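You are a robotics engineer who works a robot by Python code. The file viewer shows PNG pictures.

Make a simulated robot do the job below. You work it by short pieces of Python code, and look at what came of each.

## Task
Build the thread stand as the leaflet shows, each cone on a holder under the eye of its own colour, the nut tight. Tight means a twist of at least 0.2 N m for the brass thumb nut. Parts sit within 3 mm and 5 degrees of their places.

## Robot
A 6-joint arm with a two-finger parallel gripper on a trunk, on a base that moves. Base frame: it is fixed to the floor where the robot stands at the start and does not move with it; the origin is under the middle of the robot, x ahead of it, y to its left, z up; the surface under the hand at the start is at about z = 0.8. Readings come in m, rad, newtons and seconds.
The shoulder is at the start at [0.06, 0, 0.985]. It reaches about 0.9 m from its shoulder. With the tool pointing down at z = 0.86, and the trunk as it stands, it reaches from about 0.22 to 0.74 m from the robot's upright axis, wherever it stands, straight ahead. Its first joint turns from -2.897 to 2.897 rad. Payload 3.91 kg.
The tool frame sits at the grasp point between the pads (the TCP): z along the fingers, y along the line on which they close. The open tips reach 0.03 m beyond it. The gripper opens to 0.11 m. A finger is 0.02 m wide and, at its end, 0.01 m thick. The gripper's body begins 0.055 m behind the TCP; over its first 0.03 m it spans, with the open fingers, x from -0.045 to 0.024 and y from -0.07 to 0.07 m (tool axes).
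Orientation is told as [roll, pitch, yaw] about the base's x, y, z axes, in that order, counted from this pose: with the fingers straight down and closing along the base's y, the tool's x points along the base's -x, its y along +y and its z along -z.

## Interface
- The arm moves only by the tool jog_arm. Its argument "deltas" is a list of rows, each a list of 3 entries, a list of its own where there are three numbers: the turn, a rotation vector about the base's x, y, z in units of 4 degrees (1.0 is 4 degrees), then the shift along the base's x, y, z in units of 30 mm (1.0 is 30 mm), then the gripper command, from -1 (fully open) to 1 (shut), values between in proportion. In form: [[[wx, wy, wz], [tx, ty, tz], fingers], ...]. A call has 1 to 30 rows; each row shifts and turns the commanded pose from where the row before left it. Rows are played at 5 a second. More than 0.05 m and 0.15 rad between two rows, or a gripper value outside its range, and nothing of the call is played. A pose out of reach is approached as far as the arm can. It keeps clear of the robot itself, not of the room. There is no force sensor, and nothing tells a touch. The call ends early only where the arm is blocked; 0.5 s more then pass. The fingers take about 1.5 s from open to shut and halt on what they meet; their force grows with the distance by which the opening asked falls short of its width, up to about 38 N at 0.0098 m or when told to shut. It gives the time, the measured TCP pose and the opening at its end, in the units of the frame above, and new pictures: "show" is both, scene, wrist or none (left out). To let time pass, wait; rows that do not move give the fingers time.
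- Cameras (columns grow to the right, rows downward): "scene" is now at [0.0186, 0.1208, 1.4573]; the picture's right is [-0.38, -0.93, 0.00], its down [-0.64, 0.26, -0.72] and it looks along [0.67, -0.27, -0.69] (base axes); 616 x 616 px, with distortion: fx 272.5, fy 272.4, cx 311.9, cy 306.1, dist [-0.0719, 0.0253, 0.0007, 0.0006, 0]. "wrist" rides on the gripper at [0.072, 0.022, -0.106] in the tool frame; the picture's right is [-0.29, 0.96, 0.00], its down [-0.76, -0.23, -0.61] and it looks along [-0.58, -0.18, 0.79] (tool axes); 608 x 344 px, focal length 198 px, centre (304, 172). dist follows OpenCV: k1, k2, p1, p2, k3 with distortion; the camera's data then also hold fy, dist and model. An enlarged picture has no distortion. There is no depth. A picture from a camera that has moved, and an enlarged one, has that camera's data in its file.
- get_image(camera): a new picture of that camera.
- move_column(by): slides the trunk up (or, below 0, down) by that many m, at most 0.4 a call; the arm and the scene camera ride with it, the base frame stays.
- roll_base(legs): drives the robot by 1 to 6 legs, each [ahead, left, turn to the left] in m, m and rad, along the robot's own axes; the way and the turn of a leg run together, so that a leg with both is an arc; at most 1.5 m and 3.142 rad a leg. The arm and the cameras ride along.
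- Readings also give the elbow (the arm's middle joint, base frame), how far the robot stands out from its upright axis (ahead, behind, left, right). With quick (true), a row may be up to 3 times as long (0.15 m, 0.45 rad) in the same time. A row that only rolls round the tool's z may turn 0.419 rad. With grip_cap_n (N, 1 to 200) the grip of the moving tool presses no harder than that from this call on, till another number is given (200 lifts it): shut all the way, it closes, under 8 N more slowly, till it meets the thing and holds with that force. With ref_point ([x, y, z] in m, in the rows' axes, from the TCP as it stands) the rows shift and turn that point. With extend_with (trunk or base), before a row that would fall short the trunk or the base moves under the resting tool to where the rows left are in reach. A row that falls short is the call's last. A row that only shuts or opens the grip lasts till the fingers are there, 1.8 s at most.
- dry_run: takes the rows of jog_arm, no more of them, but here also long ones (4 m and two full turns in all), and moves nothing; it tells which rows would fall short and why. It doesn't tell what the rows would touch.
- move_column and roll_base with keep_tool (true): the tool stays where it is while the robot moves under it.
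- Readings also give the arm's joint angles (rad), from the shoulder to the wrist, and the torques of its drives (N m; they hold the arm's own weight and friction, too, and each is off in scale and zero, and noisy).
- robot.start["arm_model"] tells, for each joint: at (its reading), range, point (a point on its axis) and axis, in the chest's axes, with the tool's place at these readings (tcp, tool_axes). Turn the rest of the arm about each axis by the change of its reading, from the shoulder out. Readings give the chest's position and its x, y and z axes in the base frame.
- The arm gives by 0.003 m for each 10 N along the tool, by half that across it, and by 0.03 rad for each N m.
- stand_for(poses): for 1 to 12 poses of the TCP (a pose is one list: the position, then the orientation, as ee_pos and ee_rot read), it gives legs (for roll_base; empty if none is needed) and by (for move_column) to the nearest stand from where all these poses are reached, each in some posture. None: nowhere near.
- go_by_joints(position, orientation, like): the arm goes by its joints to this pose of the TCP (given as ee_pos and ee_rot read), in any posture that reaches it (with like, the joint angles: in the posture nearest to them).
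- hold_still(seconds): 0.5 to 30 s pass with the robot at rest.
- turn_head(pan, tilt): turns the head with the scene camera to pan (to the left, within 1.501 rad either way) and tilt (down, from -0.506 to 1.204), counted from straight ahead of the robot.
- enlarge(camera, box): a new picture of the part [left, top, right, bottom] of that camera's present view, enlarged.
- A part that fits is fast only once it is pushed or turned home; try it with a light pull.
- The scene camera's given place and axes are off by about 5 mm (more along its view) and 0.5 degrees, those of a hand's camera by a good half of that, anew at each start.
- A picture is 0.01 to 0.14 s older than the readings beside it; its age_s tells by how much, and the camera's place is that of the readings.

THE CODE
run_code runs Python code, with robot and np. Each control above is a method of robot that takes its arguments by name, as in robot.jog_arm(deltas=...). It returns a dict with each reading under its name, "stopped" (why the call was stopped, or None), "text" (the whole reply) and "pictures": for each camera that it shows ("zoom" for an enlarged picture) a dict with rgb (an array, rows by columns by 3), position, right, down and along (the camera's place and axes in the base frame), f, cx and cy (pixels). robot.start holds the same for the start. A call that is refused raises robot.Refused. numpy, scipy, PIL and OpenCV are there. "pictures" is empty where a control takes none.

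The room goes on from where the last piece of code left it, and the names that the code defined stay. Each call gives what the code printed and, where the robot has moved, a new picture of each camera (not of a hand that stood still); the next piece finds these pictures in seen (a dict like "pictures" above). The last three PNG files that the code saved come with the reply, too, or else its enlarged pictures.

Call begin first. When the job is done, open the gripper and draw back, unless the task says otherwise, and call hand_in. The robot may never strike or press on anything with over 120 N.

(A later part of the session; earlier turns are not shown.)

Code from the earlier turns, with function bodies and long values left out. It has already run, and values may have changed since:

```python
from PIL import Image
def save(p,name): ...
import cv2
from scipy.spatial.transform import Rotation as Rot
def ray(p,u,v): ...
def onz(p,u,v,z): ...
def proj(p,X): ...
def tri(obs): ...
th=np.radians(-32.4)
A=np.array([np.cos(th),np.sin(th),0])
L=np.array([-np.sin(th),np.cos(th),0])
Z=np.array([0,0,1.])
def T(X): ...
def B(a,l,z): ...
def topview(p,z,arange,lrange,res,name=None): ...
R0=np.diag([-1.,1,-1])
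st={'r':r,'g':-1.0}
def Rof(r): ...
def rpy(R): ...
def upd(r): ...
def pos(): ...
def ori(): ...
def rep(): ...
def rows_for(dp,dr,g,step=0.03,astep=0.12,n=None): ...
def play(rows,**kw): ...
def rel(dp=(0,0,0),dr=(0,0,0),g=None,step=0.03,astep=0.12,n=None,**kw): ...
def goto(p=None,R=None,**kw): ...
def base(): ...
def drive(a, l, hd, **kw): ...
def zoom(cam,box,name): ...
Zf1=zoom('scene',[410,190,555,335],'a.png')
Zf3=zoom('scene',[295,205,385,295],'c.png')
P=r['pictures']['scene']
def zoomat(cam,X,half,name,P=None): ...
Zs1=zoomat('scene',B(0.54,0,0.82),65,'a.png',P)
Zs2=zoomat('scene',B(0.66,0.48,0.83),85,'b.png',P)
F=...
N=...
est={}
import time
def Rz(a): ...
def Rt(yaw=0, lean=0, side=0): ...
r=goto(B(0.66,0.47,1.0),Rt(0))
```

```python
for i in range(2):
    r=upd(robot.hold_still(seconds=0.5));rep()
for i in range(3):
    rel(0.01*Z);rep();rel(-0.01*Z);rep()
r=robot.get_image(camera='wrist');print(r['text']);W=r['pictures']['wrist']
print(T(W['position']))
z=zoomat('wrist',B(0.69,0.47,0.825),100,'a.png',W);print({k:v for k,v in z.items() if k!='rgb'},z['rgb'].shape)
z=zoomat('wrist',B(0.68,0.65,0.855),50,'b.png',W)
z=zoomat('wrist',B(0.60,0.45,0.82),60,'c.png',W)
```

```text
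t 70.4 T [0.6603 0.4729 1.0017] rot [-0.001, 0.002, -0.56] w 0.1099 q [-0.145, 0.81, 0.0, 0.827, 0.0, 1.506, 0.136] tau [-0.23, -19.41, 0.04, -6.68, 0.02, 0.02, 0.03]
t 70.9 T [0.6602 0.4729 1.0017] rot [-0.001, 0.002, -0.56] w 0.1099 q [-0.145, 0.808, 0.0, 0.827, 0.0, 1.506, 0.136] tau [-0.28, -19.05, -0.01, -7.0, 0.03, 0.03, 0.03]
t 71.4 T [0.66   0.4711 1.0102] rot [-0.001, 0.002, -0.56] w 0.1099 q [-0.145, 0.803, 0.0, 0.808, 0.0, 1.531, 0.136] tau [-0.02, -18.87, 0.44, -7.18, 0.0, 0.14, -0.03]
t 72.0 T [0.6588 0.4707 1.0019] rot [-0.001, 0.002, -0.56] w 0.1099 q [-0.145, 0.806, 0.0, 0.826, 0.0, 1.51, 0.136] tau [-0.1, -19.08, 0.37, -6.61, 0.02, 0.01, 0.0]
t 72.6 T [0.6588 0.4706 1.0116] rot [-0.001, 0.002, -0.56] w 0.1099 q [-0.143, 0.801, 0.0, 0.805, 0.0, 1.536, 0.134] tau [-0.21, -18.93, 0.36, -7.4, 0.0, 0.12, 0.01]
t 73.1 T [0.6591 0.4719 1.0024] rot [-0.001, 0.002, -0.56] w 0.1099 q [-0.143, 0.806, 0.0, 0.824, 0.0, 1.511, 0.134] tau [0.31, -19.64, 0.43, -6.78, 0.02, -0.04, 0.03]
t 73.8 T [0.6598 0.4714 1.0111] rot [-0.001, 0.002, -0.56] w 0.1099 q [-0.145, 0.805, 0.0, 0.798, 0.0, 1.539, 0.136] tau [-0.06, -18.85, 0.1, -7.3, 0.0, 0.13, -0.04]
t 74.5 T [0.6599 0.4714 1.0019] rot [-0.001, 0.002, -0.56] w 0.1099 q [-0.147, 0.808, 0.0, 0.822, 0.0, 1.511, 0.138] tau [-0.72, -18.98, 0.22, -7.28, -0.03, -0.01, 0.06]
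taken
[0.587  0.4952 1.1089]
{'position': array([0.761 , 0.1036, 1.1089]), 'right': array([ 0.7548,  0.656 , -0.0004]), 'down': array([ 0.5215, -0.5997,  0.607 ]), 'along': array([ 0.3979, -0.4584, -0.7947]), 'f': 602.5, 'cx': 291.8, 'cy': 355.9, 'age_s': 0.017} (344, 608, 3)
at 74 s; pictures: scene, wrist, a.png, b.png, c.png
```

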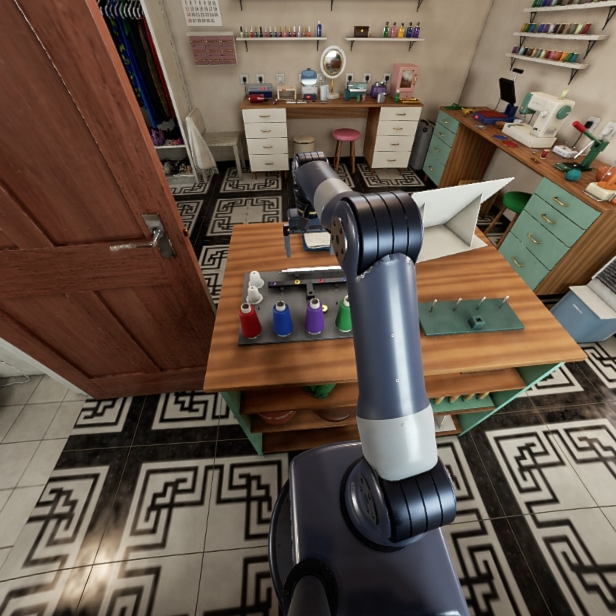

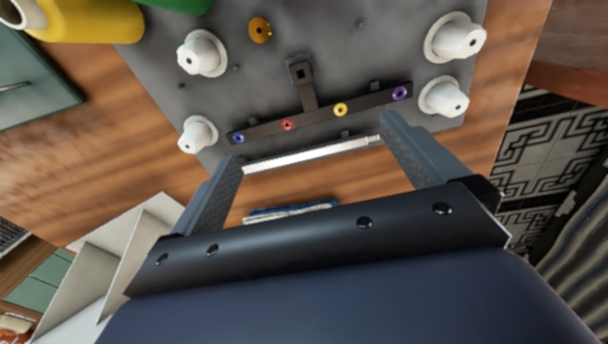

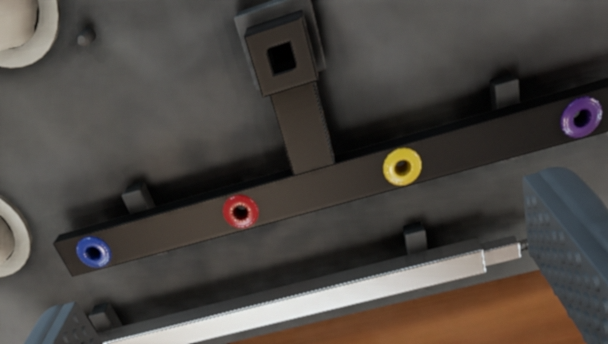

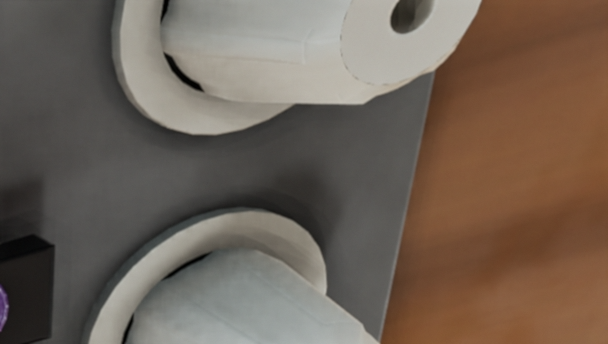

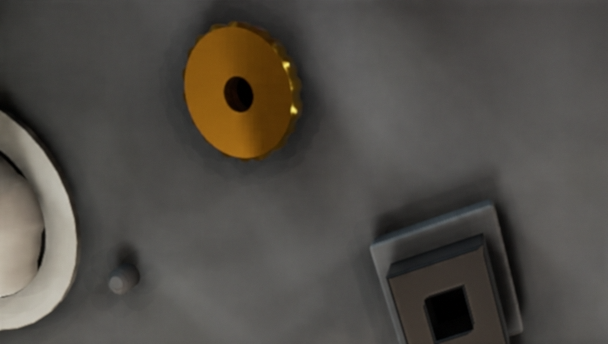

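```python
import scipy.ndimage as ndi
from scipy.optimize import least_squares
def inview(W,X,m=8):
    u,v=proj(W,X)[0]
    return (m<u<608-m) and (m<v<344-m) and ((X-W['position'])@W['along']>0.02)
def zoomq(cam,X,half,P):
    u,v=proj(P,X)[0];H,W=P['rgb'].shape[:2]
    hx=half; hy=half*H/W
    u=np.clip(u,hx,W-hx);v=np.clip(v,hy,H-hy)
    return robot.enlarge(camera=cam,box=[int(round(b)) for b in [u-hx,v-hy,u+hx,v+hy]])['pictures']['zoom']
def rect(p,c,half=0.02,res=0.0001):
    # c in table frame; rows: a descending, cols: l descending
    n=int(round(half/res));g=np.arange(n,-n-1,-1)*res
    aa,ll=np.meshgrid(c[0]+g,c[1]+g,indexing='ij')
    X=aa.reshape(-1,1)*A+ll.reshape(-1,1)*L+c[2]*Z
    uv=proj(p,X).reshape(len(g),len(g),2).astype(np.float32)-0.5
    return cv2.remap(p['rgb'],uv[...,0],uv[...,1],cv2.INTER_CUBIC,borderMode=cv2.BORDER_REPLICATE)
def circ(im,radii,res,search):
    f=ndi.gaussian_filter(im.astype(np.float32),(1.5,1.5,0))
    gy=np.gradient(f,axis=0);gx=np.gradient(f,axis=1)
    mag=np.sqrt((gx**2+gy**2).sum(2))+1e-6
    w=np.minimum(mag,np.percentile(mag,97))/mag**2
    Jxx=(gx*gx).sum(2)*w;Jyy=(gy*gy).sum(2)*w;Jxy=(gx*gy).sum(2)*w
    best=None;n=im.shape[0]//2
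    for r_ in radii:
        rp=r_/res;k=int(rp+4);yy,xx=np.mgrid[-k:k+1,-k:k+1];d=np.hypot(xx,yy)+1e-6
        ring=np.exp(-(d-rp)**2/2);ring/=ring.sum();c,s=xx/d,yy/d
        sc=cv2.filter2D(Jxx-Jyy,-1,(ring*(c*c-s*s)).astype(np.float32))+cv2.filter2D(2*Jxy,-1,(ring*2*c*s).astype(np.float32))
        m=int(search/res);sub=sc[n-m:n+m+1,n-m:n+m+1];i,j=np.unravel_index(sub.argmax(),sub.shape)
        if best is None or sub[i,j]>best[0]: best=(sub[i,j],i-m,j-m,r_)
    return best
def findc(p,c,radii,half=0.02,res=0.0001,search=0.008):
    im=rect(p,c,half,res);s,i,j,r_=circ(im,radii,res,search)
    X=np.array([c[0]-i*res,c[1]-j*res,c[2]]);n=im.shape[0]//2
    vis=im.copy();cv2.circle(vis,(int(n+j),int(n+i)),int(round(r_/res)),(0,255,0),1)
    return X,r_,s,vis
def mont(ims,cols,name,size=None):
    if size: ims=[cv2.resize(i,(size,size),interpolation=cv2.INTER_AREA) for i in ims]
    h,w=ims[0].shape[:2];rows=-(-len(ims)//cols);M=np.zeros((rows*h,cols*w,3),np.uint8)
    for k,i in enumerate(ims): M[k//cols*h:k//cols*h+h,k%cols*w:k%cols*w+w]=i
    Image.fromarray(M).save(name)
feat={k:est[k].copy() for k in ['eb','er','ey','ep','nut','H1','H2','H3','H4']}
for k in feat: feat[k][2]-=0.004
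views=[]
def grab(feat,half=50):
    W=robot.get_image(camera='wrist')['pictures']['wrist']
    v={'r':st['r'],'W':W,'z':{}}
    for k,c in feat.items():
        if inview(W,B(*c)): v['z'][k]=zoomq('wrist',B(*c),half,W)
    return v
t0=time.time()
views.append(grab(feat))
for (a,l,z,yaw,lean) in [(0.68,0.50,1.0,60,0),(0.66,0.50,1.02,110,0),(0.64,0.47,1.02,160,0),(0.66,0.47,1.05,0,20),(0.68,0.44,1.0,-60,0),(0.66,0.44,1.02,-110,0),(0.63,0.47,1.04,-150,10),(0.70,0.47,0.99,-20,0)]:
    goto(B(a,l,z),None)
    # yaw by explicit rotation so that the wrist does not go the wrong way round
    cur=(st['r']['ee_rot'][2]-th+np.pi)%(2*np.pi)-np.pi
    d=np.radians(yaw)-cur
    rel(dr=[0,0,d]);goto(B(a,l,z),Rt(yaw,lean));upd(robot.hold_still(seconds=0.5));rep()
    views.append(grab(feat))
print(time.time()-t0)
mont([v['W']['rgb'] for v in views],3,'a.png')
```

```text
t 78.4 T [0.6804 0.4996 1.0016] rot [0.001, -0.002, 0.478] w 0.1099 q [-0.185, 0.892, 0.0, 0.679, 0.003, 1.569, -0.864] tau [-0.28, -20.22, 0.28, -7.03, 0.01, 0.02, 0.04]
t 82.0 T [0.6584 0.502  1.0203] rot [-0.005, -0.004, 1.352] w 0.1099 q [-0.194, 0.81, 0.0, 0.766, 0.003, 1.56, -1.728] tau [-0.33, -18.85, 0.05, -7.14, 0.0, 0.01, 0.02]
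t 86.1 T [0.6397 0.4698 1.019 ] rot [0.006, 0.0, 2.223] w 0.1099 q [-0.148, 0.737, 0.0, 0.892, -0.003, 1.513, -2.644] tau [0.04, -18.54, -0.2, -6.86, 0.0, 0.03, 0.0]
t 93.5 T [0.658  0.4693 1.0499] rot [0.004, 0.233, -0.565] w 0.1099 q [-0.131, 0.979, 0.0, 0.391, 0.035, 2.002, 0.136] tau [-0.27, -20.98, 0.33, -6.88, 0.04, 0.27, -0.05]
t 98.3 T [0.6813 0.4411 1.0004] rot [0.006, -0.008, -1.611] w 0.1099 q [-0.091, 0.86, 0.0, 0.735, -0.002, 1.536, 1.133] tau [-0.17, -19.33, 0.24, -7.26, 0.05, 0.1, 0.05]
t 102.0 T [0.6589 0.4411 1.0188] rot [0.001, -0.004, -2.484] w 0.1099 q [-0.093, 0.789, 0.0, 0.808, -0.002, 1.543, 2.005] tau [-0.34, -18.87, -0.06, -7.21, -0.04, 0.03, -0.02]
t 105.8 T [0.6306 0.4693 1.0396] rot [-0.007, 0.181, 3.101] w 0.1099 q [-0.119, 0.604, 0.0, 1.056, 0.082, 1.319, 2.716] tau [0.0, -16.11, 0.11, -7.51, 0.04, -0.1, 0.02]
t 112.4 T [0.6994 0.4693 0.9896] rot [0.003, 0.002, -0.912] w 0.1099 q [-0.131, 0.949, 0.0, 0.606, 0.005, 1.585, 0.475] tau [-0.24, -20.95, -0.04, -7.25, 0.01, 0.07, 0.02]
76.35195398330688
at 112 s; pictures: scene, wrist, a.png
```

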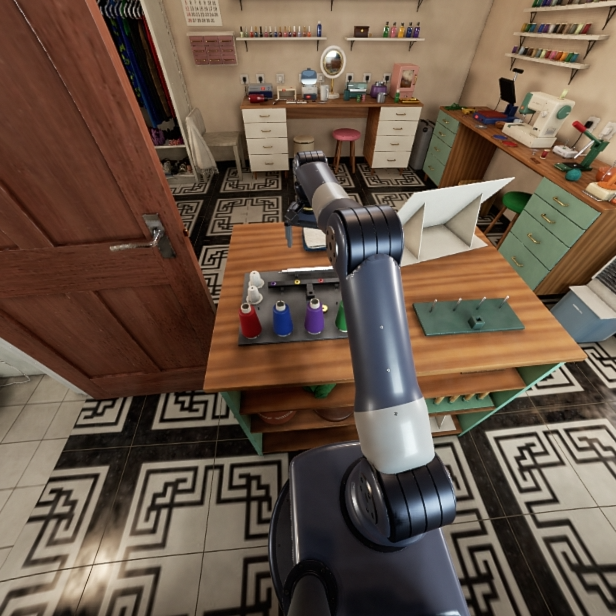

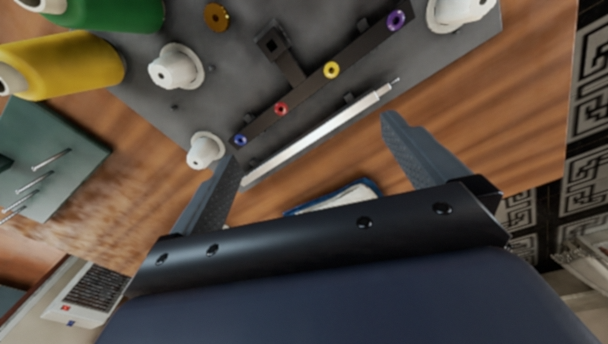

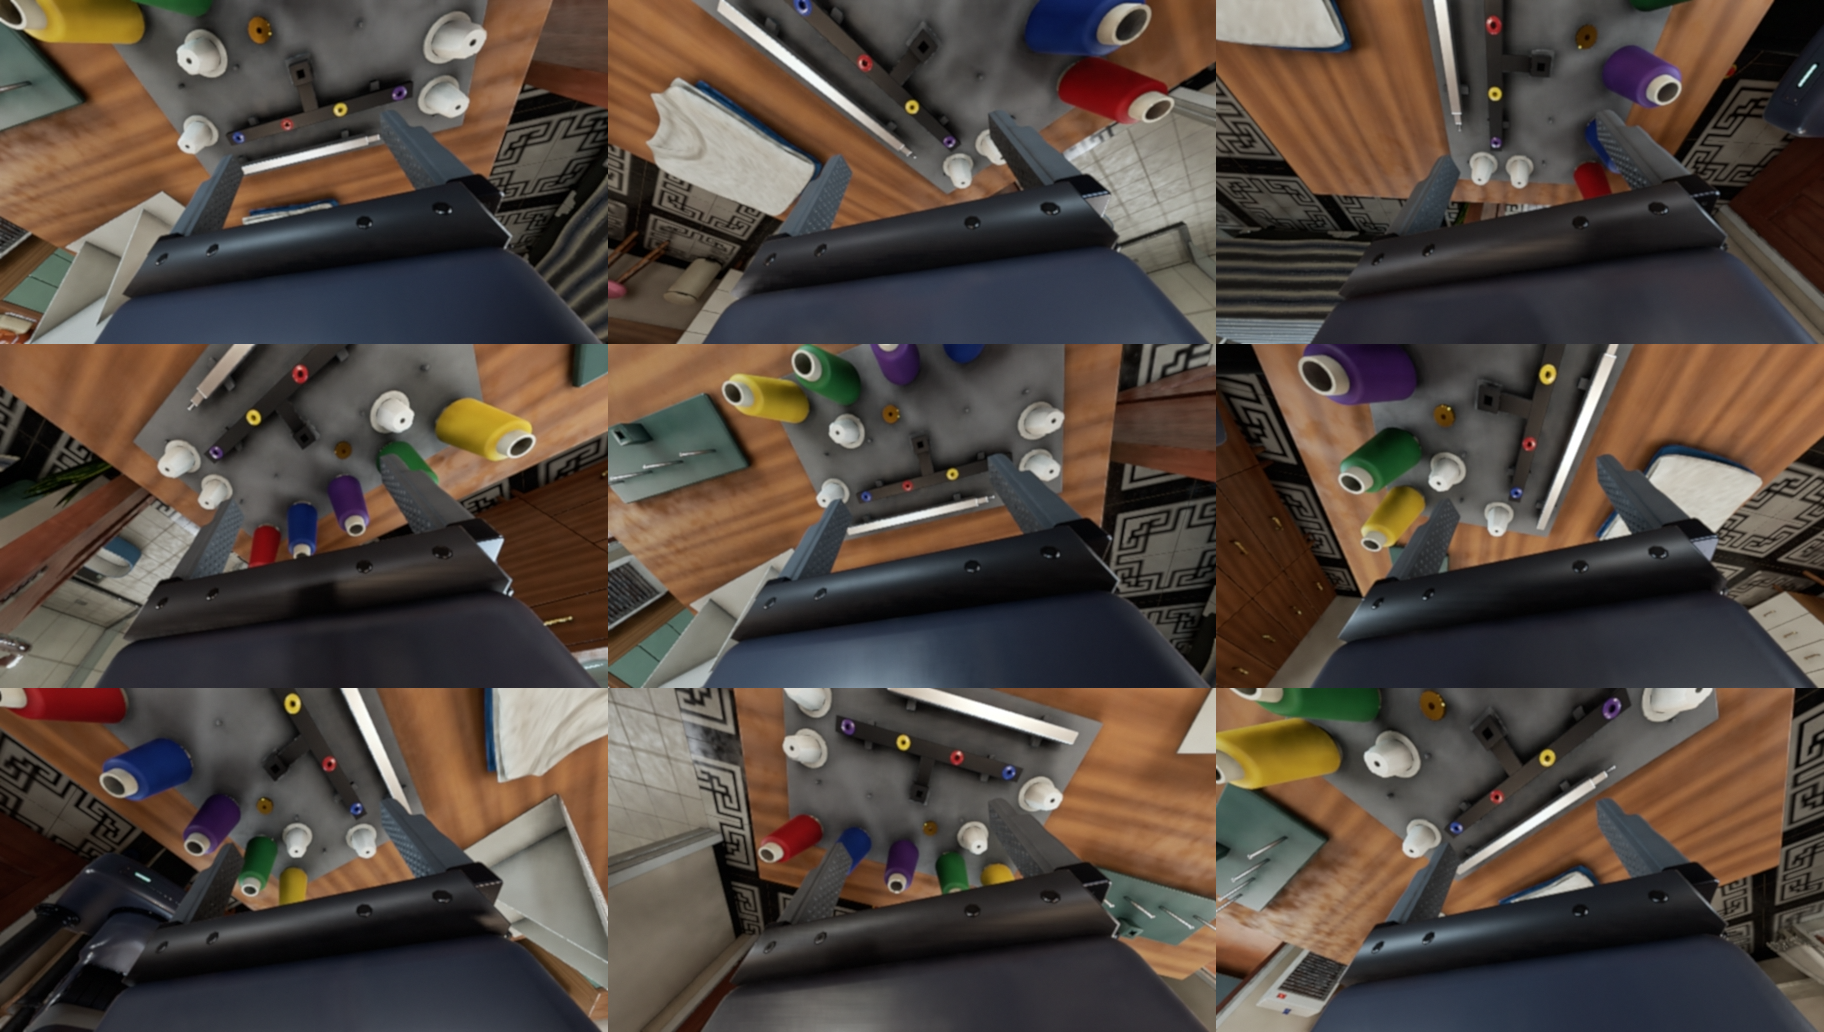

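```python
rad={'e':np.arange(0.0062,0.0085,0.0002),'n':np.arange(0.0024,0.0038,0.0002),'H':np.arange(0.0024,0.0040,0.0002)}
def detect_all():
    ims=[];det=[]
    for i,v in enumerate(views):
        for k,c in feat.items():
            if k in v['z']:
                X,r_,s,vis=findc(v['z'][k],c,rad[k[0]],half=0.022,res=0.0001,search=0.012)
                uv=proj(v['z'][k],B(*X))[0];det.append((i,k,uv,X,r_,s))
                cv2.putText(vis,f'{i} {k} {s:.1f}',(5,40),0,1.3,(255,255,0),3);ims.append(vis)
            else: ims.append(np.zeros((441,441,3),np.uint8))
    mont(ims,9,'a.png',150);return det
det=detect_all()
for d in det: print(d[0],d[1],d[3],round(d[4],4),round(float(d[5]),1))
```

```text
0 eb [0.6983 0.3544 0.8285] 0.0084 8.3
0 er [0.6988 0.4353 0.8286] 0.0084 8.3
0 ey [0.6999 0.5168 0.8287] 0.0084 9.0
0 ep [0.7005 0.5976 0.8289] 0.0084 9.7
0 nut [0.5809 0.4417 0.8221] 0.0034 7.5
0 H1 [0.5848 0.362  0.8578] 0.0034 16.7
0 H2 [0.6787 0.2898 0.8559] 0.0034 19.9
0 H3 [0.6568 0.6622 0.8565] 0.003 10.1
0 H4 [0.7286 0.6596 0.856 ] 0.0034 15.2
1 er [0.695  0.4347 0.8286] 0.0084 9.1
1 ey [0.6956 0.5152 0.8287] 0.0084 8.9
1 ep [0.6964 0.5961 0.8289] 0.0084 8.3
1 H3 [0.6534 0.661  0.8565] 0.003 9.0
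1 H4 [0.724  0.6574 0.856 ] 0.0034 16.4
2 er [0.6941 0.4328 0.8286] 0.0084 9.5
2 ey [0.6949 0.514  0.8287] 0.0084 9.3
2 ep [0.6952 0.5945 0.8289] 0.0084 7.8
2 nut [0.5761 0.4395 0.8221] 0.0034 3.4
2 H3 [0.6518 0.6596 0.8565] 0.0034 15.5
2 H4 [0.7229 0.656  0.856 ] 0.0034 16.8
3 er [0.696  0.4324 0.8286] 0.0084 9.8
3 ey [0.6966 0.5127 0.8287] 0.0084 9.6
3 ep [0.697  0.5927 0.8289] 0.0084 9.4
3 nut [0.5785 0.4387 0.8221] 0.0034 4.8
3 H1 [0.5821 0.359  0.8578] 0.0034 13.7
3 H3 [0.6538 0.6572 0.8565] 0.0034 13.5
3 H4 [0.7245 0.654  0.856 ] 0.0034 18.3
4 eb [0.6982 0.3563 0.8285] 0.0084 7.9
4 er [0.6987 0.4365 0.8286] 0.0084 7.5
4 ey [0.6996 0.5166 0.8287] 0.0084 11.1
4 ep [0.6927 0.5824 0.8289] 0.0062 1.8
4 nut [0.5818 0.443  0.8221] 0.0034 6.8
4 H1 [0.5855 0.3638 0.8578] 0.0034 14.5
4 H2 [0.6785 0.2919 0.8559] 0.0032 18.6
4 H3 [0.6572 0.662  0.8565] 0.0034 15.5
4 H4 [0.7285 0.6585 0.856 ] 0.0034 17.7
5 eb [0.6966 0.3517 0.8285] 0.0084 8.0
5 er [0.697  0.4321 0.8286] 0.0084 8.2
5 ey [0.6972 0.5121 0.8287] 0.0084 9.2
5 nut [0.5799 0.4386 0.8221] 0.0034 5.6
5 H1 [0.5839 0.3596 0.8578] 0.0034 16.4
5 H2 [0.677  0.2869 0.8559] 0.0032 18.1
6 eb [0.6966 0.35   0.8285] 0.0084 8.3
6 er [0.6969 0.4311 0.8286] 0.0084 8.3
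6 ey [0.6975 0.5114 0.8287] 0.0084 10.0
6 nut [0.5803 0.4376 0.8221] 0.0034 5.0
6 H1 [0.5841 0.3587 0.8578] 0.0034 15.2
6 H2 [0.6768 0.2855 0.8559] 0.0034 16.8
7 eb [0.6956 0.3484 0.8285] 0.0084 9.2
7 er [0.6961 0.4295 0.8286] 0.0084 8.0
7 ey [0.6966 0.5097 0.8287] 0.0084 11.0
7 ep [0.6969 0.5895 0.8289] 0.0084 9.2
7 nut [0.5794 0.4358 0.8221] 0.0034 5.4
7 H1 [0.5829 0.3567 0.8578] 0.0034 14.7
7 H2 [0.6759 0.2837 0.8559] 0.0034 17.9
7 H3 [0.6536 0.6537 0.8565] 0.0034 13.7
8 eb [0.6973 0.352  0.8285] 0.0084 8.1
8 er [0.6977 0.4325 0.8286] 0.0084 8.3
8 ey [0.6978 0.5136 0.8287] 0.0084 9.2
8 ep [0.6982 0.5946 0.8289] 0.0084 8.6
8 nut [0.5798 0.4395 0.8221] 0.0034 5.5
8 H1 [0.584  0.36   0.8578] 0.0034 14.5
8 H2 [0.6778 0.2874 0.8559] 0.0034 19.2
at 112 s; pictures: a.png
```

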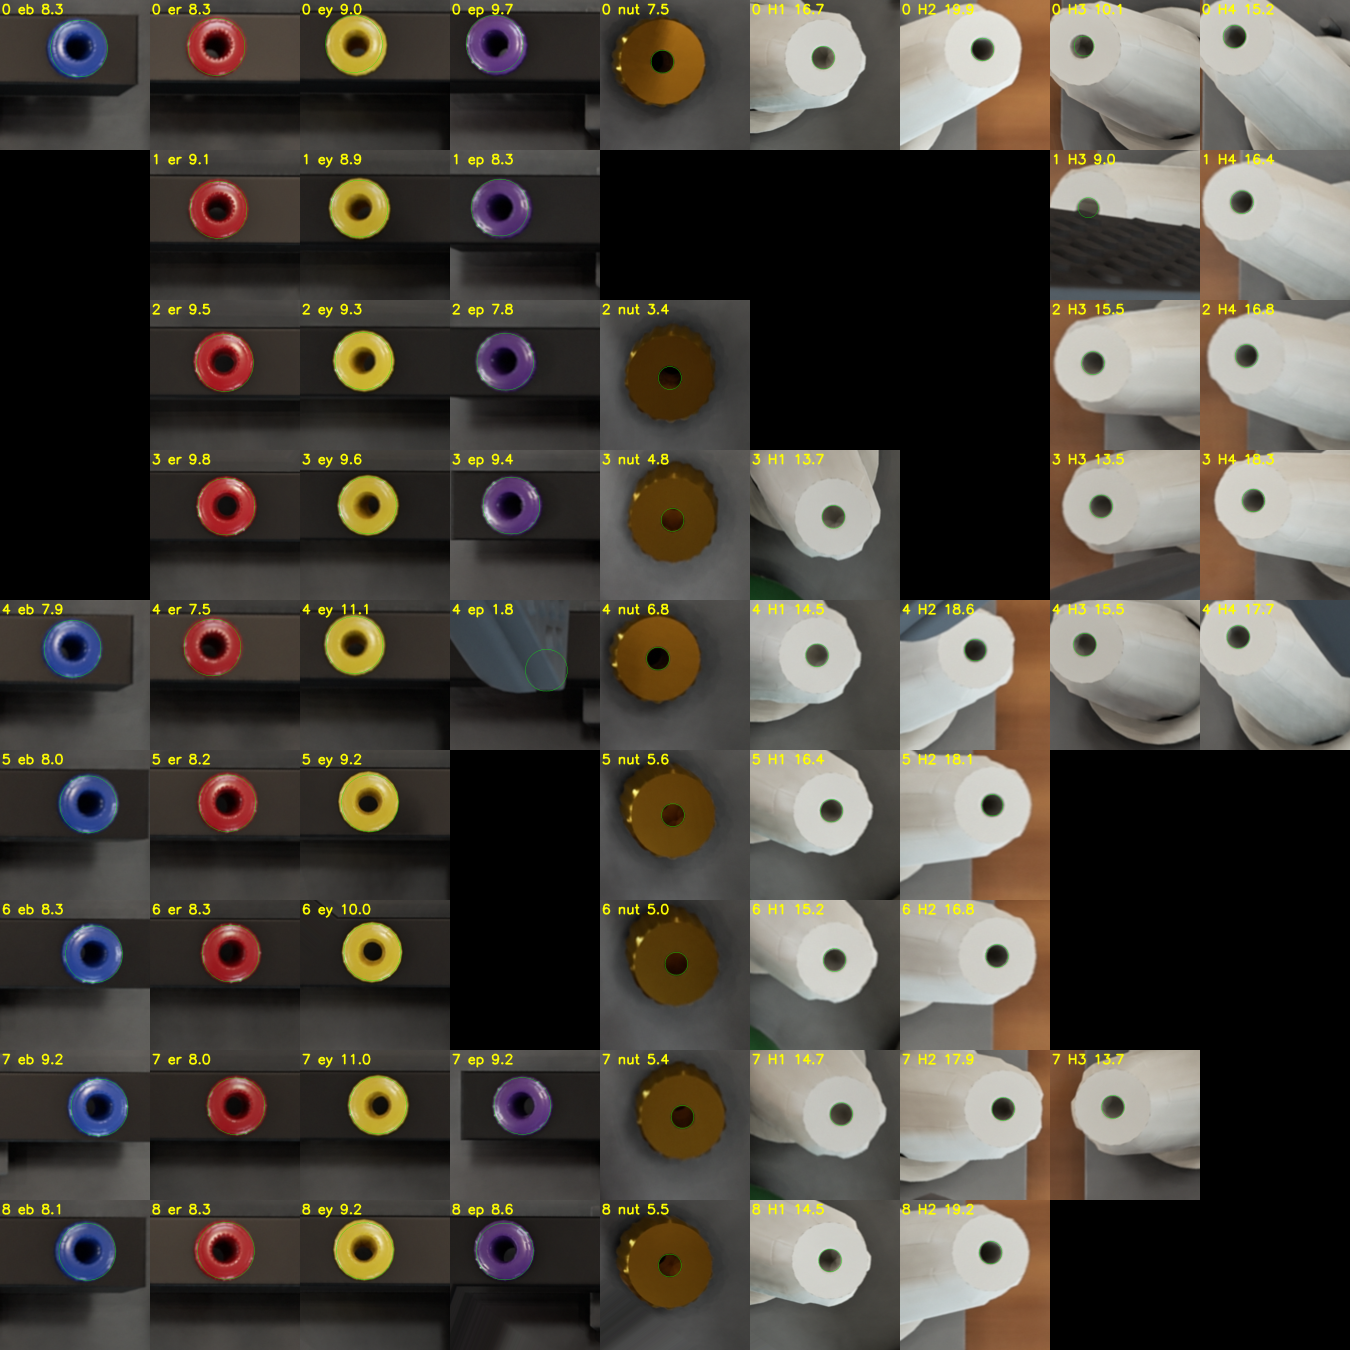

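```python
det=[d for d in det if (d[0],d[1]) not in [(4,'ep'),(1,'H3')]]
keys=list(feat)
def corr(p,c):
    Rc=np.stack([p['right'],p['down'],p['along']],1)
    q=dict(p);q['position']=np.array(p['position'])+Rc@c[:3]
    R2=Rc@Rot.from_rotvec(c[3:6]).as_matrix()
    q['right'],q['down'],q['along']=R2.T
    if len(c)>6:
        q['f']=p['f']*(1+c[6])
    return q
def pert(p,e,o):
    Rm=Rot.from_rotvec(e[3:]).as_matrix();q=dict(p)
    q['position']=o+Rm@(p['position']-o)+e[:3]
    for k in ['right','down','along']: q[k]=Rm@p[k]
    return q
nv=len(views)
def res(x,sp=0.0005,sr=0.0015,sf=0.01):
    c=x[:7];Xs=x[7:7+3*len(keys)].reshape(-1,3);E=x[7+3*len(keys):].reshape(nv,6);out=[]
    for i,k,uv,*_ in det:
        p=pert(corr(views[i]['z'][k],c),E[i],np.array(views[i]['r']['ee_pos']))
        out+=list((proj(p,B(*Xs[keys.index(k)]))[0]-uv)/1.0)
    return np.r_[out,(E[:,:3]/sp).ravel(),(E[:,3:]/sr).ravel(),c[:3]/0.003,c[3:6]/0.006,c[6]/sf]
x0=np.r_[np.zeros(7),np.array([feat[k] for k in keys]).ravel(),np.zeros(nv*6)]
for sf in [0.01,1e-5]:
    s=least_squares(res,x0,kwargs=dict(sf=sf),x_scale=0.001);x=s.x
    cov=np.linalg.inv(s.jac.T@s.jac)
    print('c',x[:7],np.sqrt(np.diag(cov))[:7]);print('rms px',np.sqrt(np.mean(s.fun[:2*len(det)]**2)),s.cost)
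    for k,X in zip(keys,x[7:7+27].reshape(-1,3)): print(k,X)
    print(x[34:].reshape(nv,6)*1000)
for v in views:
    R=Rof(v['r']);print(R.T@(v['W']['position']-v['r']['ee_pos']),R.T@v['W']['along'],R.T@v['W']['right'])
```

```text
c [ 0.0003 -0.0034  0.0039 -0.0019 -0.011   0.0035  0.0038] [0.0005 0.0012 0.0016 0.0017 0.0026 0.0037 0.003 ]
rms px 0.5808964383176083 41.929522789855035
eb [0.6939 0.355  0.8309]
er [0.695  0.4335 0.8308]
ey [0.6961 0.5119 0.8314]
ep [0.6972 0.59   0.8319]
nut [0.5806 0.4408 0.8236]
H1 [0.5835 0.3628 0.8577]
H2 [0.6743 0.2923 0.8577]
H3 [0.6556 0.6527 0.8591]
H4 [0.7244 0.6492 0.8585]
[[-0.5682 -0.5592 -0.7157 -0.2705  0.6782 -0.618 ]
 [ 0.1212 -0.2988  0.4114 -0.389  -0.3594  0.5919]
 [ 0.1729  0.1108 -0.9142 -0.1759  0.0328  1.0004]
 [-1.1899  0.3447  0.0366  1.1288  1.2397  1.7594]
 [-0.5021 -0.2348 -0.2587 -0.8167  0.9567 -0.1298]
 [ 1.0097  0.2214  0.9244 -0.029  -1.3372 -0.788 ]
 [ 0.2543  0.1398  0.4598  0.2668 -0.12    0.5345]
 [ 0.3603  0.3084  0.2845  0.4885 -0.479  -0.4678]
 [ 0.3417 -0.0325 -0.228   0.3905 -0.5414 -2.1232]]
c [ 0.0003 -0.0031  0.0043 -0.0017 -0.0108  0.0038  0.    ] [0.0004 0.0012 0.0015 0.0017 0.0026 0.0037 0.    ]
rms px 0.5852024734886809 42.7086532573613
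eb [0.694  0.3546 0.8305]
er [0.6951 0.4334 0.8306]
ey [0.6962 0.512  0.8312]
ep [0.6974 0.5903 0.8317]
nut [0.5804 0.4408 0.8234]
H1 [0.5834 0.3626 0.8577]
H2 [0.6743 0.2917 0.8575]
H3 [0.6557 0.653  0.8592]
H4 [0.7247 0.6495 0.8585]
[[-0.6079 -0.5403 -0.7138 -0.1818  0.7893 -0.713 ]
 [ 0.1554 -0.3128  0.3669 -0.3893 -0.3872  0.3394]
 [ 0.1823  0.1085 -0.8964 -0.1642 -0.0564  1.0611]
 [-1.2174  0.3334  0.0181  1.1377  1.2203  1.891 ]
 [-0.5349 -0.2509 -0.3089 -0.8645  0.9952 -0.1359]
 [ 1.0273  0.1987  0.9325 -0.0866 -1.367  -0.6118]
 [ 0.2481  0.1109  0.4942  0.2216 -0.1106  0.4642]
 [ 0.3709  0.353   0.2837  0.4561 -0.4261 -0.5509]
 [ 0.3761 -0.0004 -0.1761  0.4861 -0.565  -1.9917]]
[ 0.073   0.0241 -0.1069] [-0.5822 -0.1762  0.7937] [-0.2911  0.9567 -0.0011]
[ 0.0728  0.0222 -0.1044] [-0.5828 -0.1752  0.7936] [-0.2897  0.9571 -0.0016]
[ 0.0732  0.0222 -0.1072] [-0.5812 -0.1761  0.7944] [-0.2906  0.9568 -0.0005]
[ 0.0735  0.0223 -0.1068] [-0.5805 -0.1791  0.7943] [-0.2926  0.9563  0.002 ]
[ 0.0721  0.0239 -0.1065] [-0.5827 -0.1776  0.793 ] [-0.2906  0.9569  0.0008]
[ 0.0726  0.0212 -0.1058] [-0.5803 -0.1773  0.7949] [-0.2912  0.9567  0.0009]
[ 0.0716  0.0227 -0.1054] [-0.5795 -0.1742  0.7962] [-0.29    0.957  -0.0017]
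[ 0.0718  0.0228 -0.1061] [-0.5819 -0.1755  0.7941] [-0.2881  0.9576  0.0003]
[ 0.0726  0.0228 -0.1071] [-0.583  -0.1763  0.7932] [-0.2906  0.9569 -0.0008]
at 112 s; pictures: none, as the robot has not moved
```

```python
Cs=[];Rs=[]
for v in views:
    R=Rof(v['r']);W=v['W'];Cs.append(R.T@(W['position']-v['r']['ee_pos']));Rs.append(R.T@np.stack([W['right'],W['down'],W['along']],1))
Ct=np.mean(Cs,0);Rct=Rot.from_matrix(Rs).mean().as_matrix();print(Ct,Rct)
def fuse(p,r):
    # mean of the picture's camera pose and that from the TCP reading
    R=Rof(r);p1=np.array(r['ee_pos'])+R@Ct;R1=R@Rct
    R2=np.stack([p['right'],p['down'],p['along']],1)
    Rm=Rot.from_matrix([R1,R2]).mean().as_matrix();q=dict(p);q['position']=(p1+p['position'])/2
    q['right'],q['down'],q['along']=Rm.T;return q
def res2(x,sp=0.0004,sr=0.0012):
    c=x[:6];Xs=x[6:6+3*len(keys)].reshape(-1,3);E=x[6+3*len(keys):].reshape(nv,6);out=[]
    for i,k,uv,*_ in det:
        p=pert(corr(fz[i][k],c),E[i],np.array(views[i]['r']['ee_pos']))
        out+=list((proj(p,B(*Xs[keys.index(k)]))[0]-uv)/0.8)
    return np.r_[out,(E[:,:3]/sp).ravel(),(E[:,3:]/sr).ravel(),c[:3]/0.003,c[3:6]/0.006,(Xs[:4,2]-Xs[:4,2].mean())/0.0001,(Xs[5:,2]-Xs[5:,2].mean())/0.0001]
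fz=[{k:fuse(z,v['r']) for k,z in v['z'].items()} for v in views]
s=least_squares(res2,np.delete(x,6),x_scale=0.001);x2=s.x;cov=np.linalg.inv(s.jac.T@s.jac)
print('c',x2[:6],np.sqrt(np.diag(cov))[:6],s.cost,np.sqrt(np.mean(s.fun[:2*len(det)]**2)))
for k,X in zip(keys,x2[6:33].reshape(-1,3)): print(k,X);feat[k]=X
print(x2[33:].reshape(nv,6)*1000)
CW=x2[:6].copy()
print('cam in tool',Ct+Rct@CW[:3])
# fingers as a check
def toolcam(p):
    q=dict(p);q['position']=Ct;q['right'],q['down'],q['along']=Rct.T;return corr(q,CW)
zl=zoom('wrist',[180,140,281,197],'a.png');zr=zoom('wrist',[360,95,461,152],'b.png')
for z,sg,n in [(zl,-1,'a.png'),(zr,1,'b.png')]:
    im=z['rgb'].copy();q=toolcam(z)
    for y in [0.055,0.065]:
        pts=proj(q,np.array([[0.01,sg*y,-0.01],[0.01,sg*y,0.03],[-0.01,sg*y,0.03],[-0.01,sg*y,-0.01]]))
        cv2.polylines(im,[np.round(pts).astype(np.int32)],False,(255,255,0),1)
    Image.fromarray(im).resize((1216,688)).save(n)
```

```text
[ 0.0726  0.0227 -0.1062] [[-0.2905 -0.7599 -0.5816]
 [ 0.9569 -0.2308 -0.1764]
 [-0.0002 -0.6077  0.7941]]
c [ 0.0004 -0.0022  0.0033 -0.0014 -0.0109  0.0024] [0.0004 0.001  0.0013 0.0013 0.0023 0.0032] 48.74188584277902 0.7345249687038666
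eb [0.694  0.3548 0.8325]
er [0.695  0.4334 0.8325]
ey [0.6961 0.5119 0.8325]
ep [0.6972 0.5904 0.8325]
nut [0.5804 0.4406 0.8252]
H1 [0.5836 0.3627 0.8598]
H2 [0.6744 0.2923 0.8598]
H3 [0.6554 0.6532 0.8598]
H4 [0.7243 0.6495 0.8598]
[[-0.3957 -0.0287 -0.4125  0.3765  0.3038 -0.0875]
 [ 0.1095 -0.2782 -0.151  -0.6377  0.0177  0.5833]
 [ 0.1613 -0.0821 -0.7048 -0.5287  0.1595  0.7538]
 [-0.712   0.3333  0.0976  0.8051  0.7544  0.4853]
 [-0.3282 -0.1906 -0.2048 -0.857   0.5738  0.4444]
 [ 0.2945  0.3447  0.7871  0.1477 -0.406  -0.8586]
 [ 0.2143 -0.2396  0.1511 -0.2495 -0.2911  0.2973]
 [ 0.1661  0.2433  0.1251  0.2956  0.1711 -0.0013]
 [ 0.4902 -0.102   0.3123  0.0893 -0.6145 -1.6655]]
cam in tool [ 0.0723  0.023  -0.1023]
at 112 s; pictures: a.png, b.png
```

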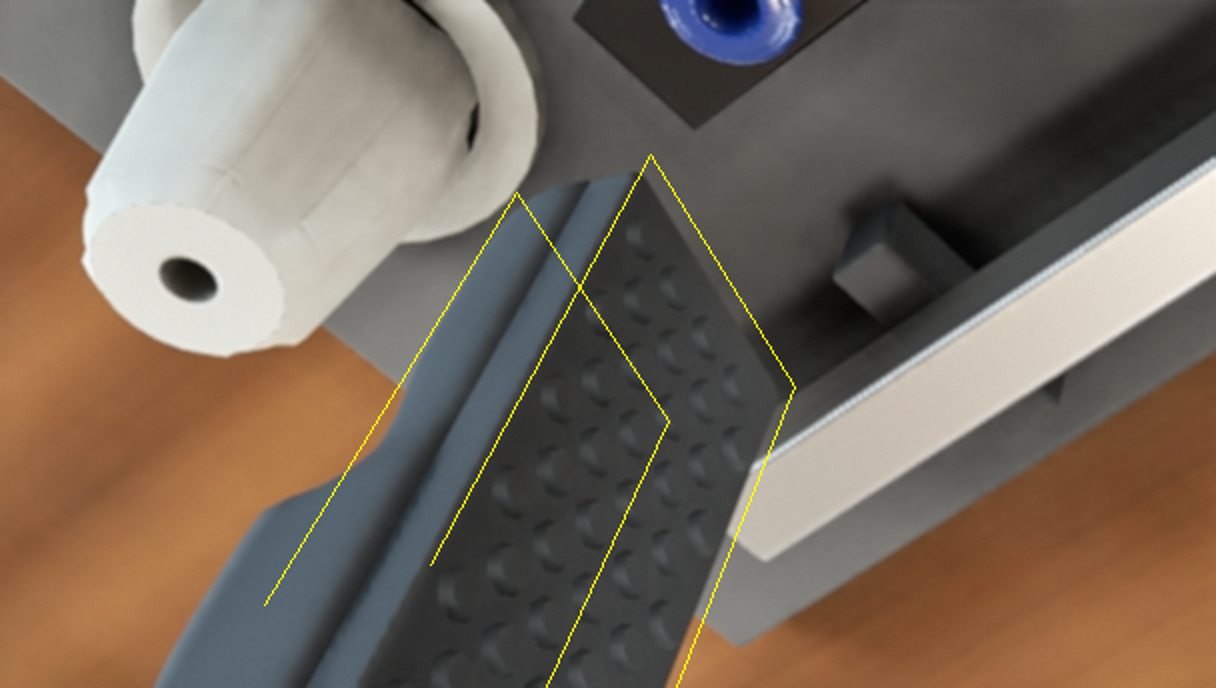

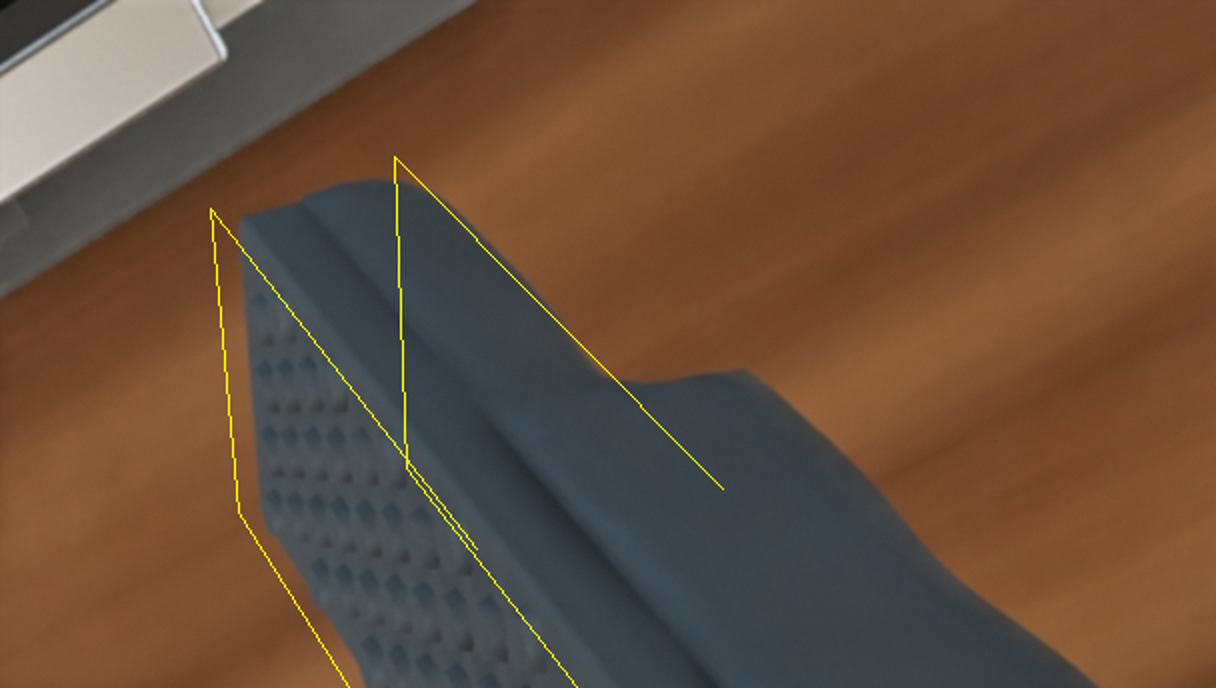

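```python
goto(B(0.56,0.13,1.0),Rt(0));rep()
def gw(w): return float(np.clip(1-2*w/0.11,-1,1))
fing=[];ims=[]
for w in [0.11,0.07,0.03,0.006]:
    rel(g=gw(w));r=upd(robot.hold_still(seconds=1.0));wm=r['width'];print(w,wm)
    W=robot.get_image(camera='wrist')['pictures']['wrist']
    for sg in [-1,1]:
        u,v=proj(toolcam(W),[0.0,sg*wm/2,0.026])[0]
        z=robot.enlarge(camera='wrist',box=[int(u-44),int(v-25),int(u+44),int(v+25)])['pictures']['zoom']
        fing.append((wm,sg,z));im=z['rgb'].copy()
        im=np.clip((im/255.)**0.7*255,0,255).astype(np.uint8)
        for xx in [0.01,-0.01]:
            pt=proj(toolcam(z),[xx,sg*wm/2,0.03])[0];cv2.circle(im,(int(pt[0]),int(pt[1])),2,(255,255,0),-1);print(sg,xx,pt)
        ims.append(im)
rel(g=-1)
mont(ims[:4],2,'a.png');mont(ims[4:],2,'b.png')
```

```text
t 116.0 T [0.5593 0.1313 1.0027] rot [0.003, -0.004, -0.571] w 0.1099 q [0.501, 0.689, 0.0, 1.023, 0.005, 1.428, -0.499] tau [-0.26, -17.55, 0.17, -6.47, -0.02, 0.04, 0.07]
0.11 0.1099
-1 0.01 [277.1802  87.3213]
-1 -0.01 [359.2272 220.2271]
1 0.01 [286.0088  70.0978]
1 -0.01 [301.6467 243.6702]
0.07 0.0702
-1 0.01 [277.1816  83.7808]
-1 -0.01 [349.8711 222.8786]
1 0.01 [285.821   71.5353]
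1 -0.01 [316.4656 236.4679]
0.03 0.0301
-1 0.01 [280.0385  77.6113]
-1 -0.01 [342.2496 223.4212]
1 0.01 [280.4912  77.3541]
1 -0.01 [324.7641 234.2074]
0.006 0.0059
-1 0.01 [282.3802  82.1822]
-1 -0.01 [337.7182 232.2846]
1 0.01 [280.0403  81.099 ]
1 -0.01 [331.8659 233.3646]
at 125 s; pictures: scene, wrist, a.png, b.png
```

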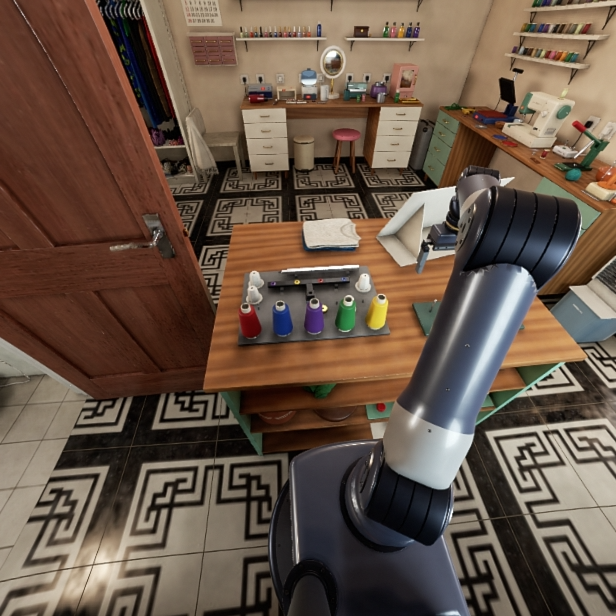

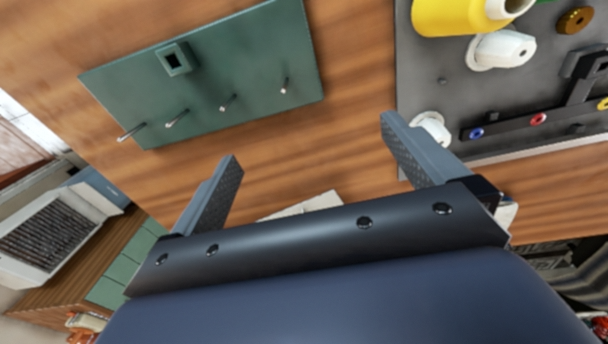

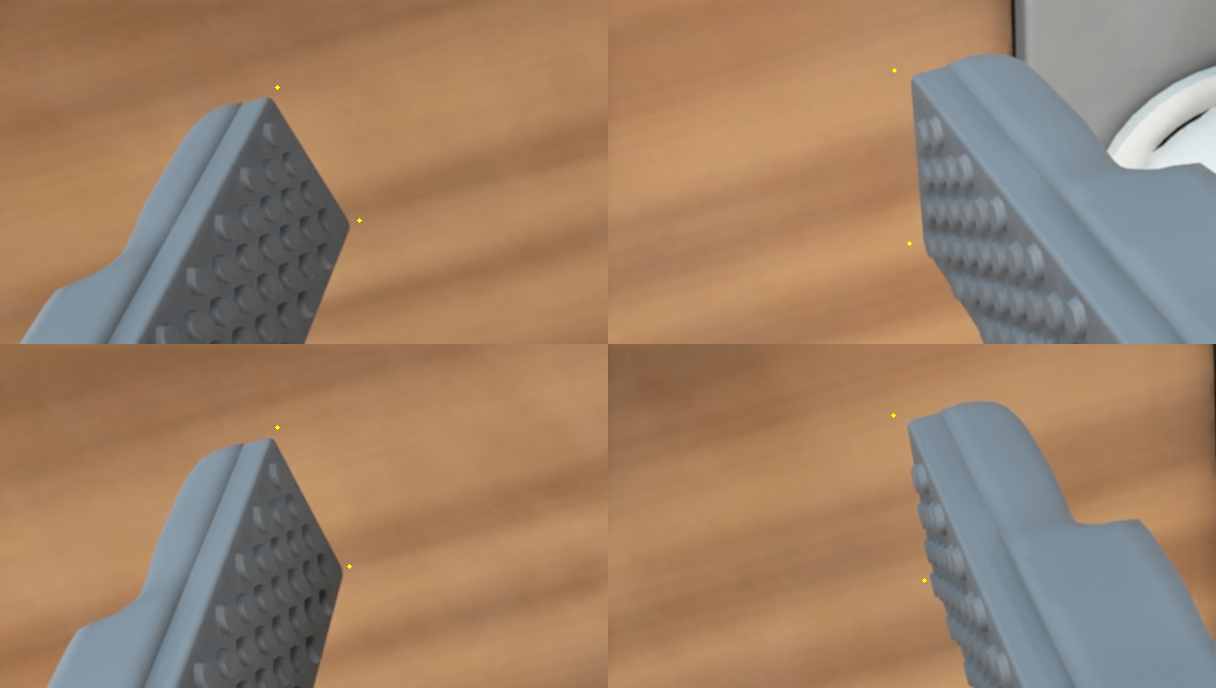

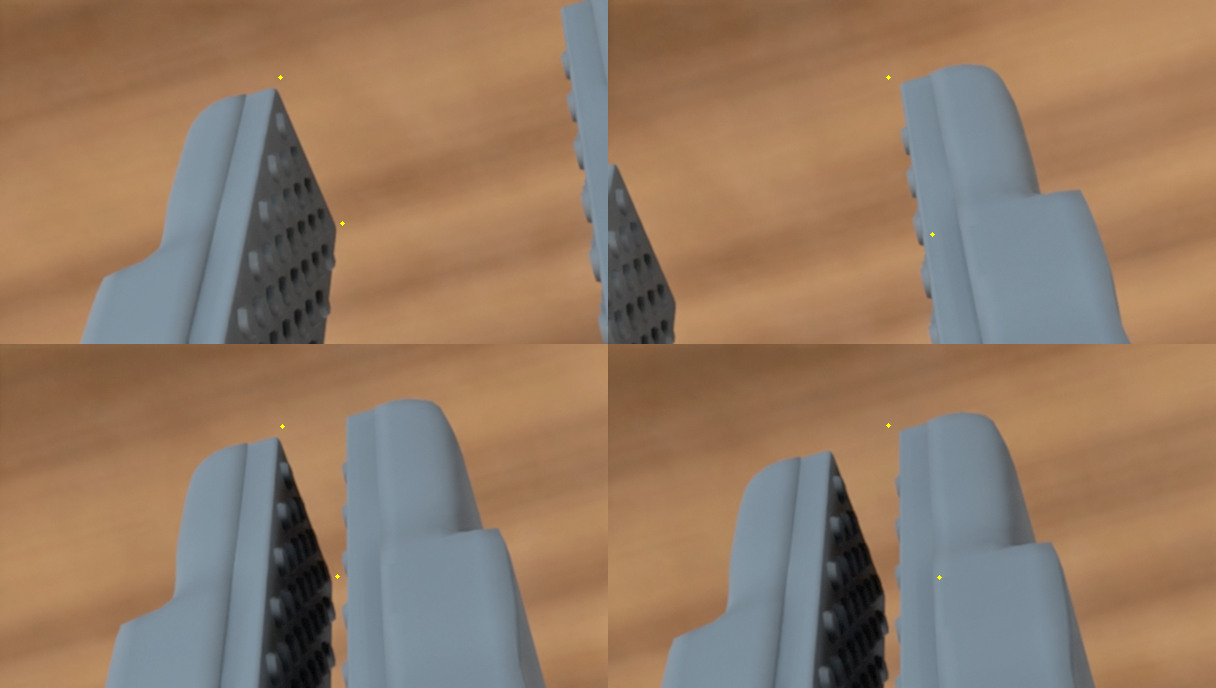

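```python
fp=[(0,1,(270,97)),(0,-1,(350,226)),(1,1,(303,77)),(1,-1,(317,247)),(2,1,(272,94)),(2,-1,(343,229)),(3,1,(300,78)),(4,1,(276,88)),(4,-1,(336,229)),(5,1,(293,83)),(6,1,(278,93)),(6,-1,(332,238)),(7,1,(291,87))]
def res3(x):
    hw,ins,zt=x[-3:];out=[]
    for i,sx,uv in fp:
        wm,sg,z=fing[i];q=dict(z);q['position']=Ct;q['right'],q['down'],q['along']=Rct.T;q=corr(q,x[:6])
        out+=list((proj(q,[sx*hw,sg*(wm/2+ins),zt])[0]-np.array(uv)-0.5)/1.0)
    return np.r_[out,res2(x[:-3]),(hw-0.0097)/0.0005,(ins-0.0008)/0.0005,(zt-0.0297)/0.0005]
s=least_squares(res3,np.r_[x2,0.0097,0.0008,0.0297],x_scale=0.001);x3=s.x;cov=np.linalg.inv(s.jac.T@s.jac)
print('c',x3[:6],np.sqrt(np.diag(cov))[:6],s.cost,x3[-3:]);print(s.fun[:26])
for k,X in zip(keys,x3[6:33].reshape(-1,3)): print(k,X);feat[k]=X
CW=x3[:6].copy();print('cam in tool',Ct+Rct@CW[:3])
def wcam(p,r=None): return corr(fuse(p,r or st['r']),CW)
def snap(feat,half=50):
    W=robot.get_image(camera='wrist')['pictures']['wrist'];Wc=wcam(W)
    v={'r':st['r'],'W':Wc,'z':{}}
    for k,c in feat.items():
        if inview(Wc,B(*c)): v['z'][k]=wcam(zoomq('wrist',B(*c),half,Wc))
    return v
def turnto(yaw):
    cur=(Rot.from_matrix(ori()@R0).as_euler('ZYX')[0]-th+np.pi)%(2*np.pi)-np.pi
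    return rel(dr=[0,0,np.radians(yaw)-cur])
bf={k:est[k]+[0.003,0,-0.004] for k in ['p1','p2','p3','p4','s']}
bv=[]
for (a,l,z,yaw) in [(0.53,0.0,0.95,0),(0.50,-0.03,0.95,-70),(0.50,0.03,0.95,-150),(0.52,0.02,0.95,70)]:
    goto(B(a,l,z),None);turnto(yaw);goto(B(a,l,z),Rt(yaw));upd(robot.hold_still(seconds=0.5));rep()
    bv.append(snap(bf))
mont([v['W']['rgb'] for v in bv],2,'a.png')
ims=[]
for v in bv:
    for k in bf: ims.append(rect(v['z'][k],bf[k],0.022) if k in v['z'] else np.zeros((441,441,3),np.uint8))
mont(ims,5,'b.png',300)
```

```text
c [-0.0002 -0.003   0.0042 -0.0022 -0.0087  0.001 ] [0.0001 0.0003 0.0004 0.0011 0.0009 0.0007] 53.63120231681062 [0.0097 0.0008 0.0296]
[ 0.1235  0.0212  0.4107  0.152  -0.2221 -0.3083 -0.7664 -0.9531 -0.7037 -0.2774 -0.6613 -0.1291  0.3809  0.0282 -0.6313 -0.1825  0.0626  0.488
 -0.0783  0.7544  0.4597 -0.4415  0.3678  0.3997  0.2325  0.4475]
eb [0.6941 0.3552 0.8323]
er [0.6949 0.4336 0.8323]
ey [0.6958 0.5118 0.8323]
ep [0.6968 0.5901 0.8323]
nut [0.5807 0.4405 0.825 ]
H1 [0.584  0.3628 0.8594]
H2 [0.6747 0.2928 0.8593]
H3 [0.655  0.6527 0.8594]
H4 [0.7238 0.6492 0.8593]
cam in tool [ 0.0725  0.0224 -0.1011]
t 128.0 T [ 0.5302 -0.0006  0.9517] rot [0.0, 0.0, -0.563] w 0.1097 q [0.721, 0.878, 0.0, 0.853, 0.002, 1.407, -0.728] tau [-0.29, -19.45, 0.22, -6.91, 0.01, 0.08, 0.03]
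t 132.5 T [ 0.4993 -0.0284  0.9507] rot [-0.003, -0.002, -1.79] w 0.1097 q [0.789, 0.874, 0.0, 0.866, -0.002, 1.4, 0.431] tau [-0.22, -19.67, 0.05, -7.05, 0.0, 0.06, 0.04]
t 137.4 T [0.4997 0.0283 0.9508] rot [-0.003, -0.001, 3.098] w 0.1097 q [0.716, 0.763, 0.0, 1.063, 0.0, 1.318, 1.899] tau [-0.14, -17.84, 0.18, -6.63, 0.03, -0.04, 0.0]
t 146.5 T [0.5193 0.0215 0.9502] rot [0.004, 0.004, 0.654] w 0.1097 q [0.702, 0.817, 0.0, 0.967, -0.003, 1.36, -1.923] tau [-0.34, -18.77, 0.46, -7.26, -0.03, 0.0, 0.04]
at 146 s; pictures: scene, wrist, a.png, b.png
```

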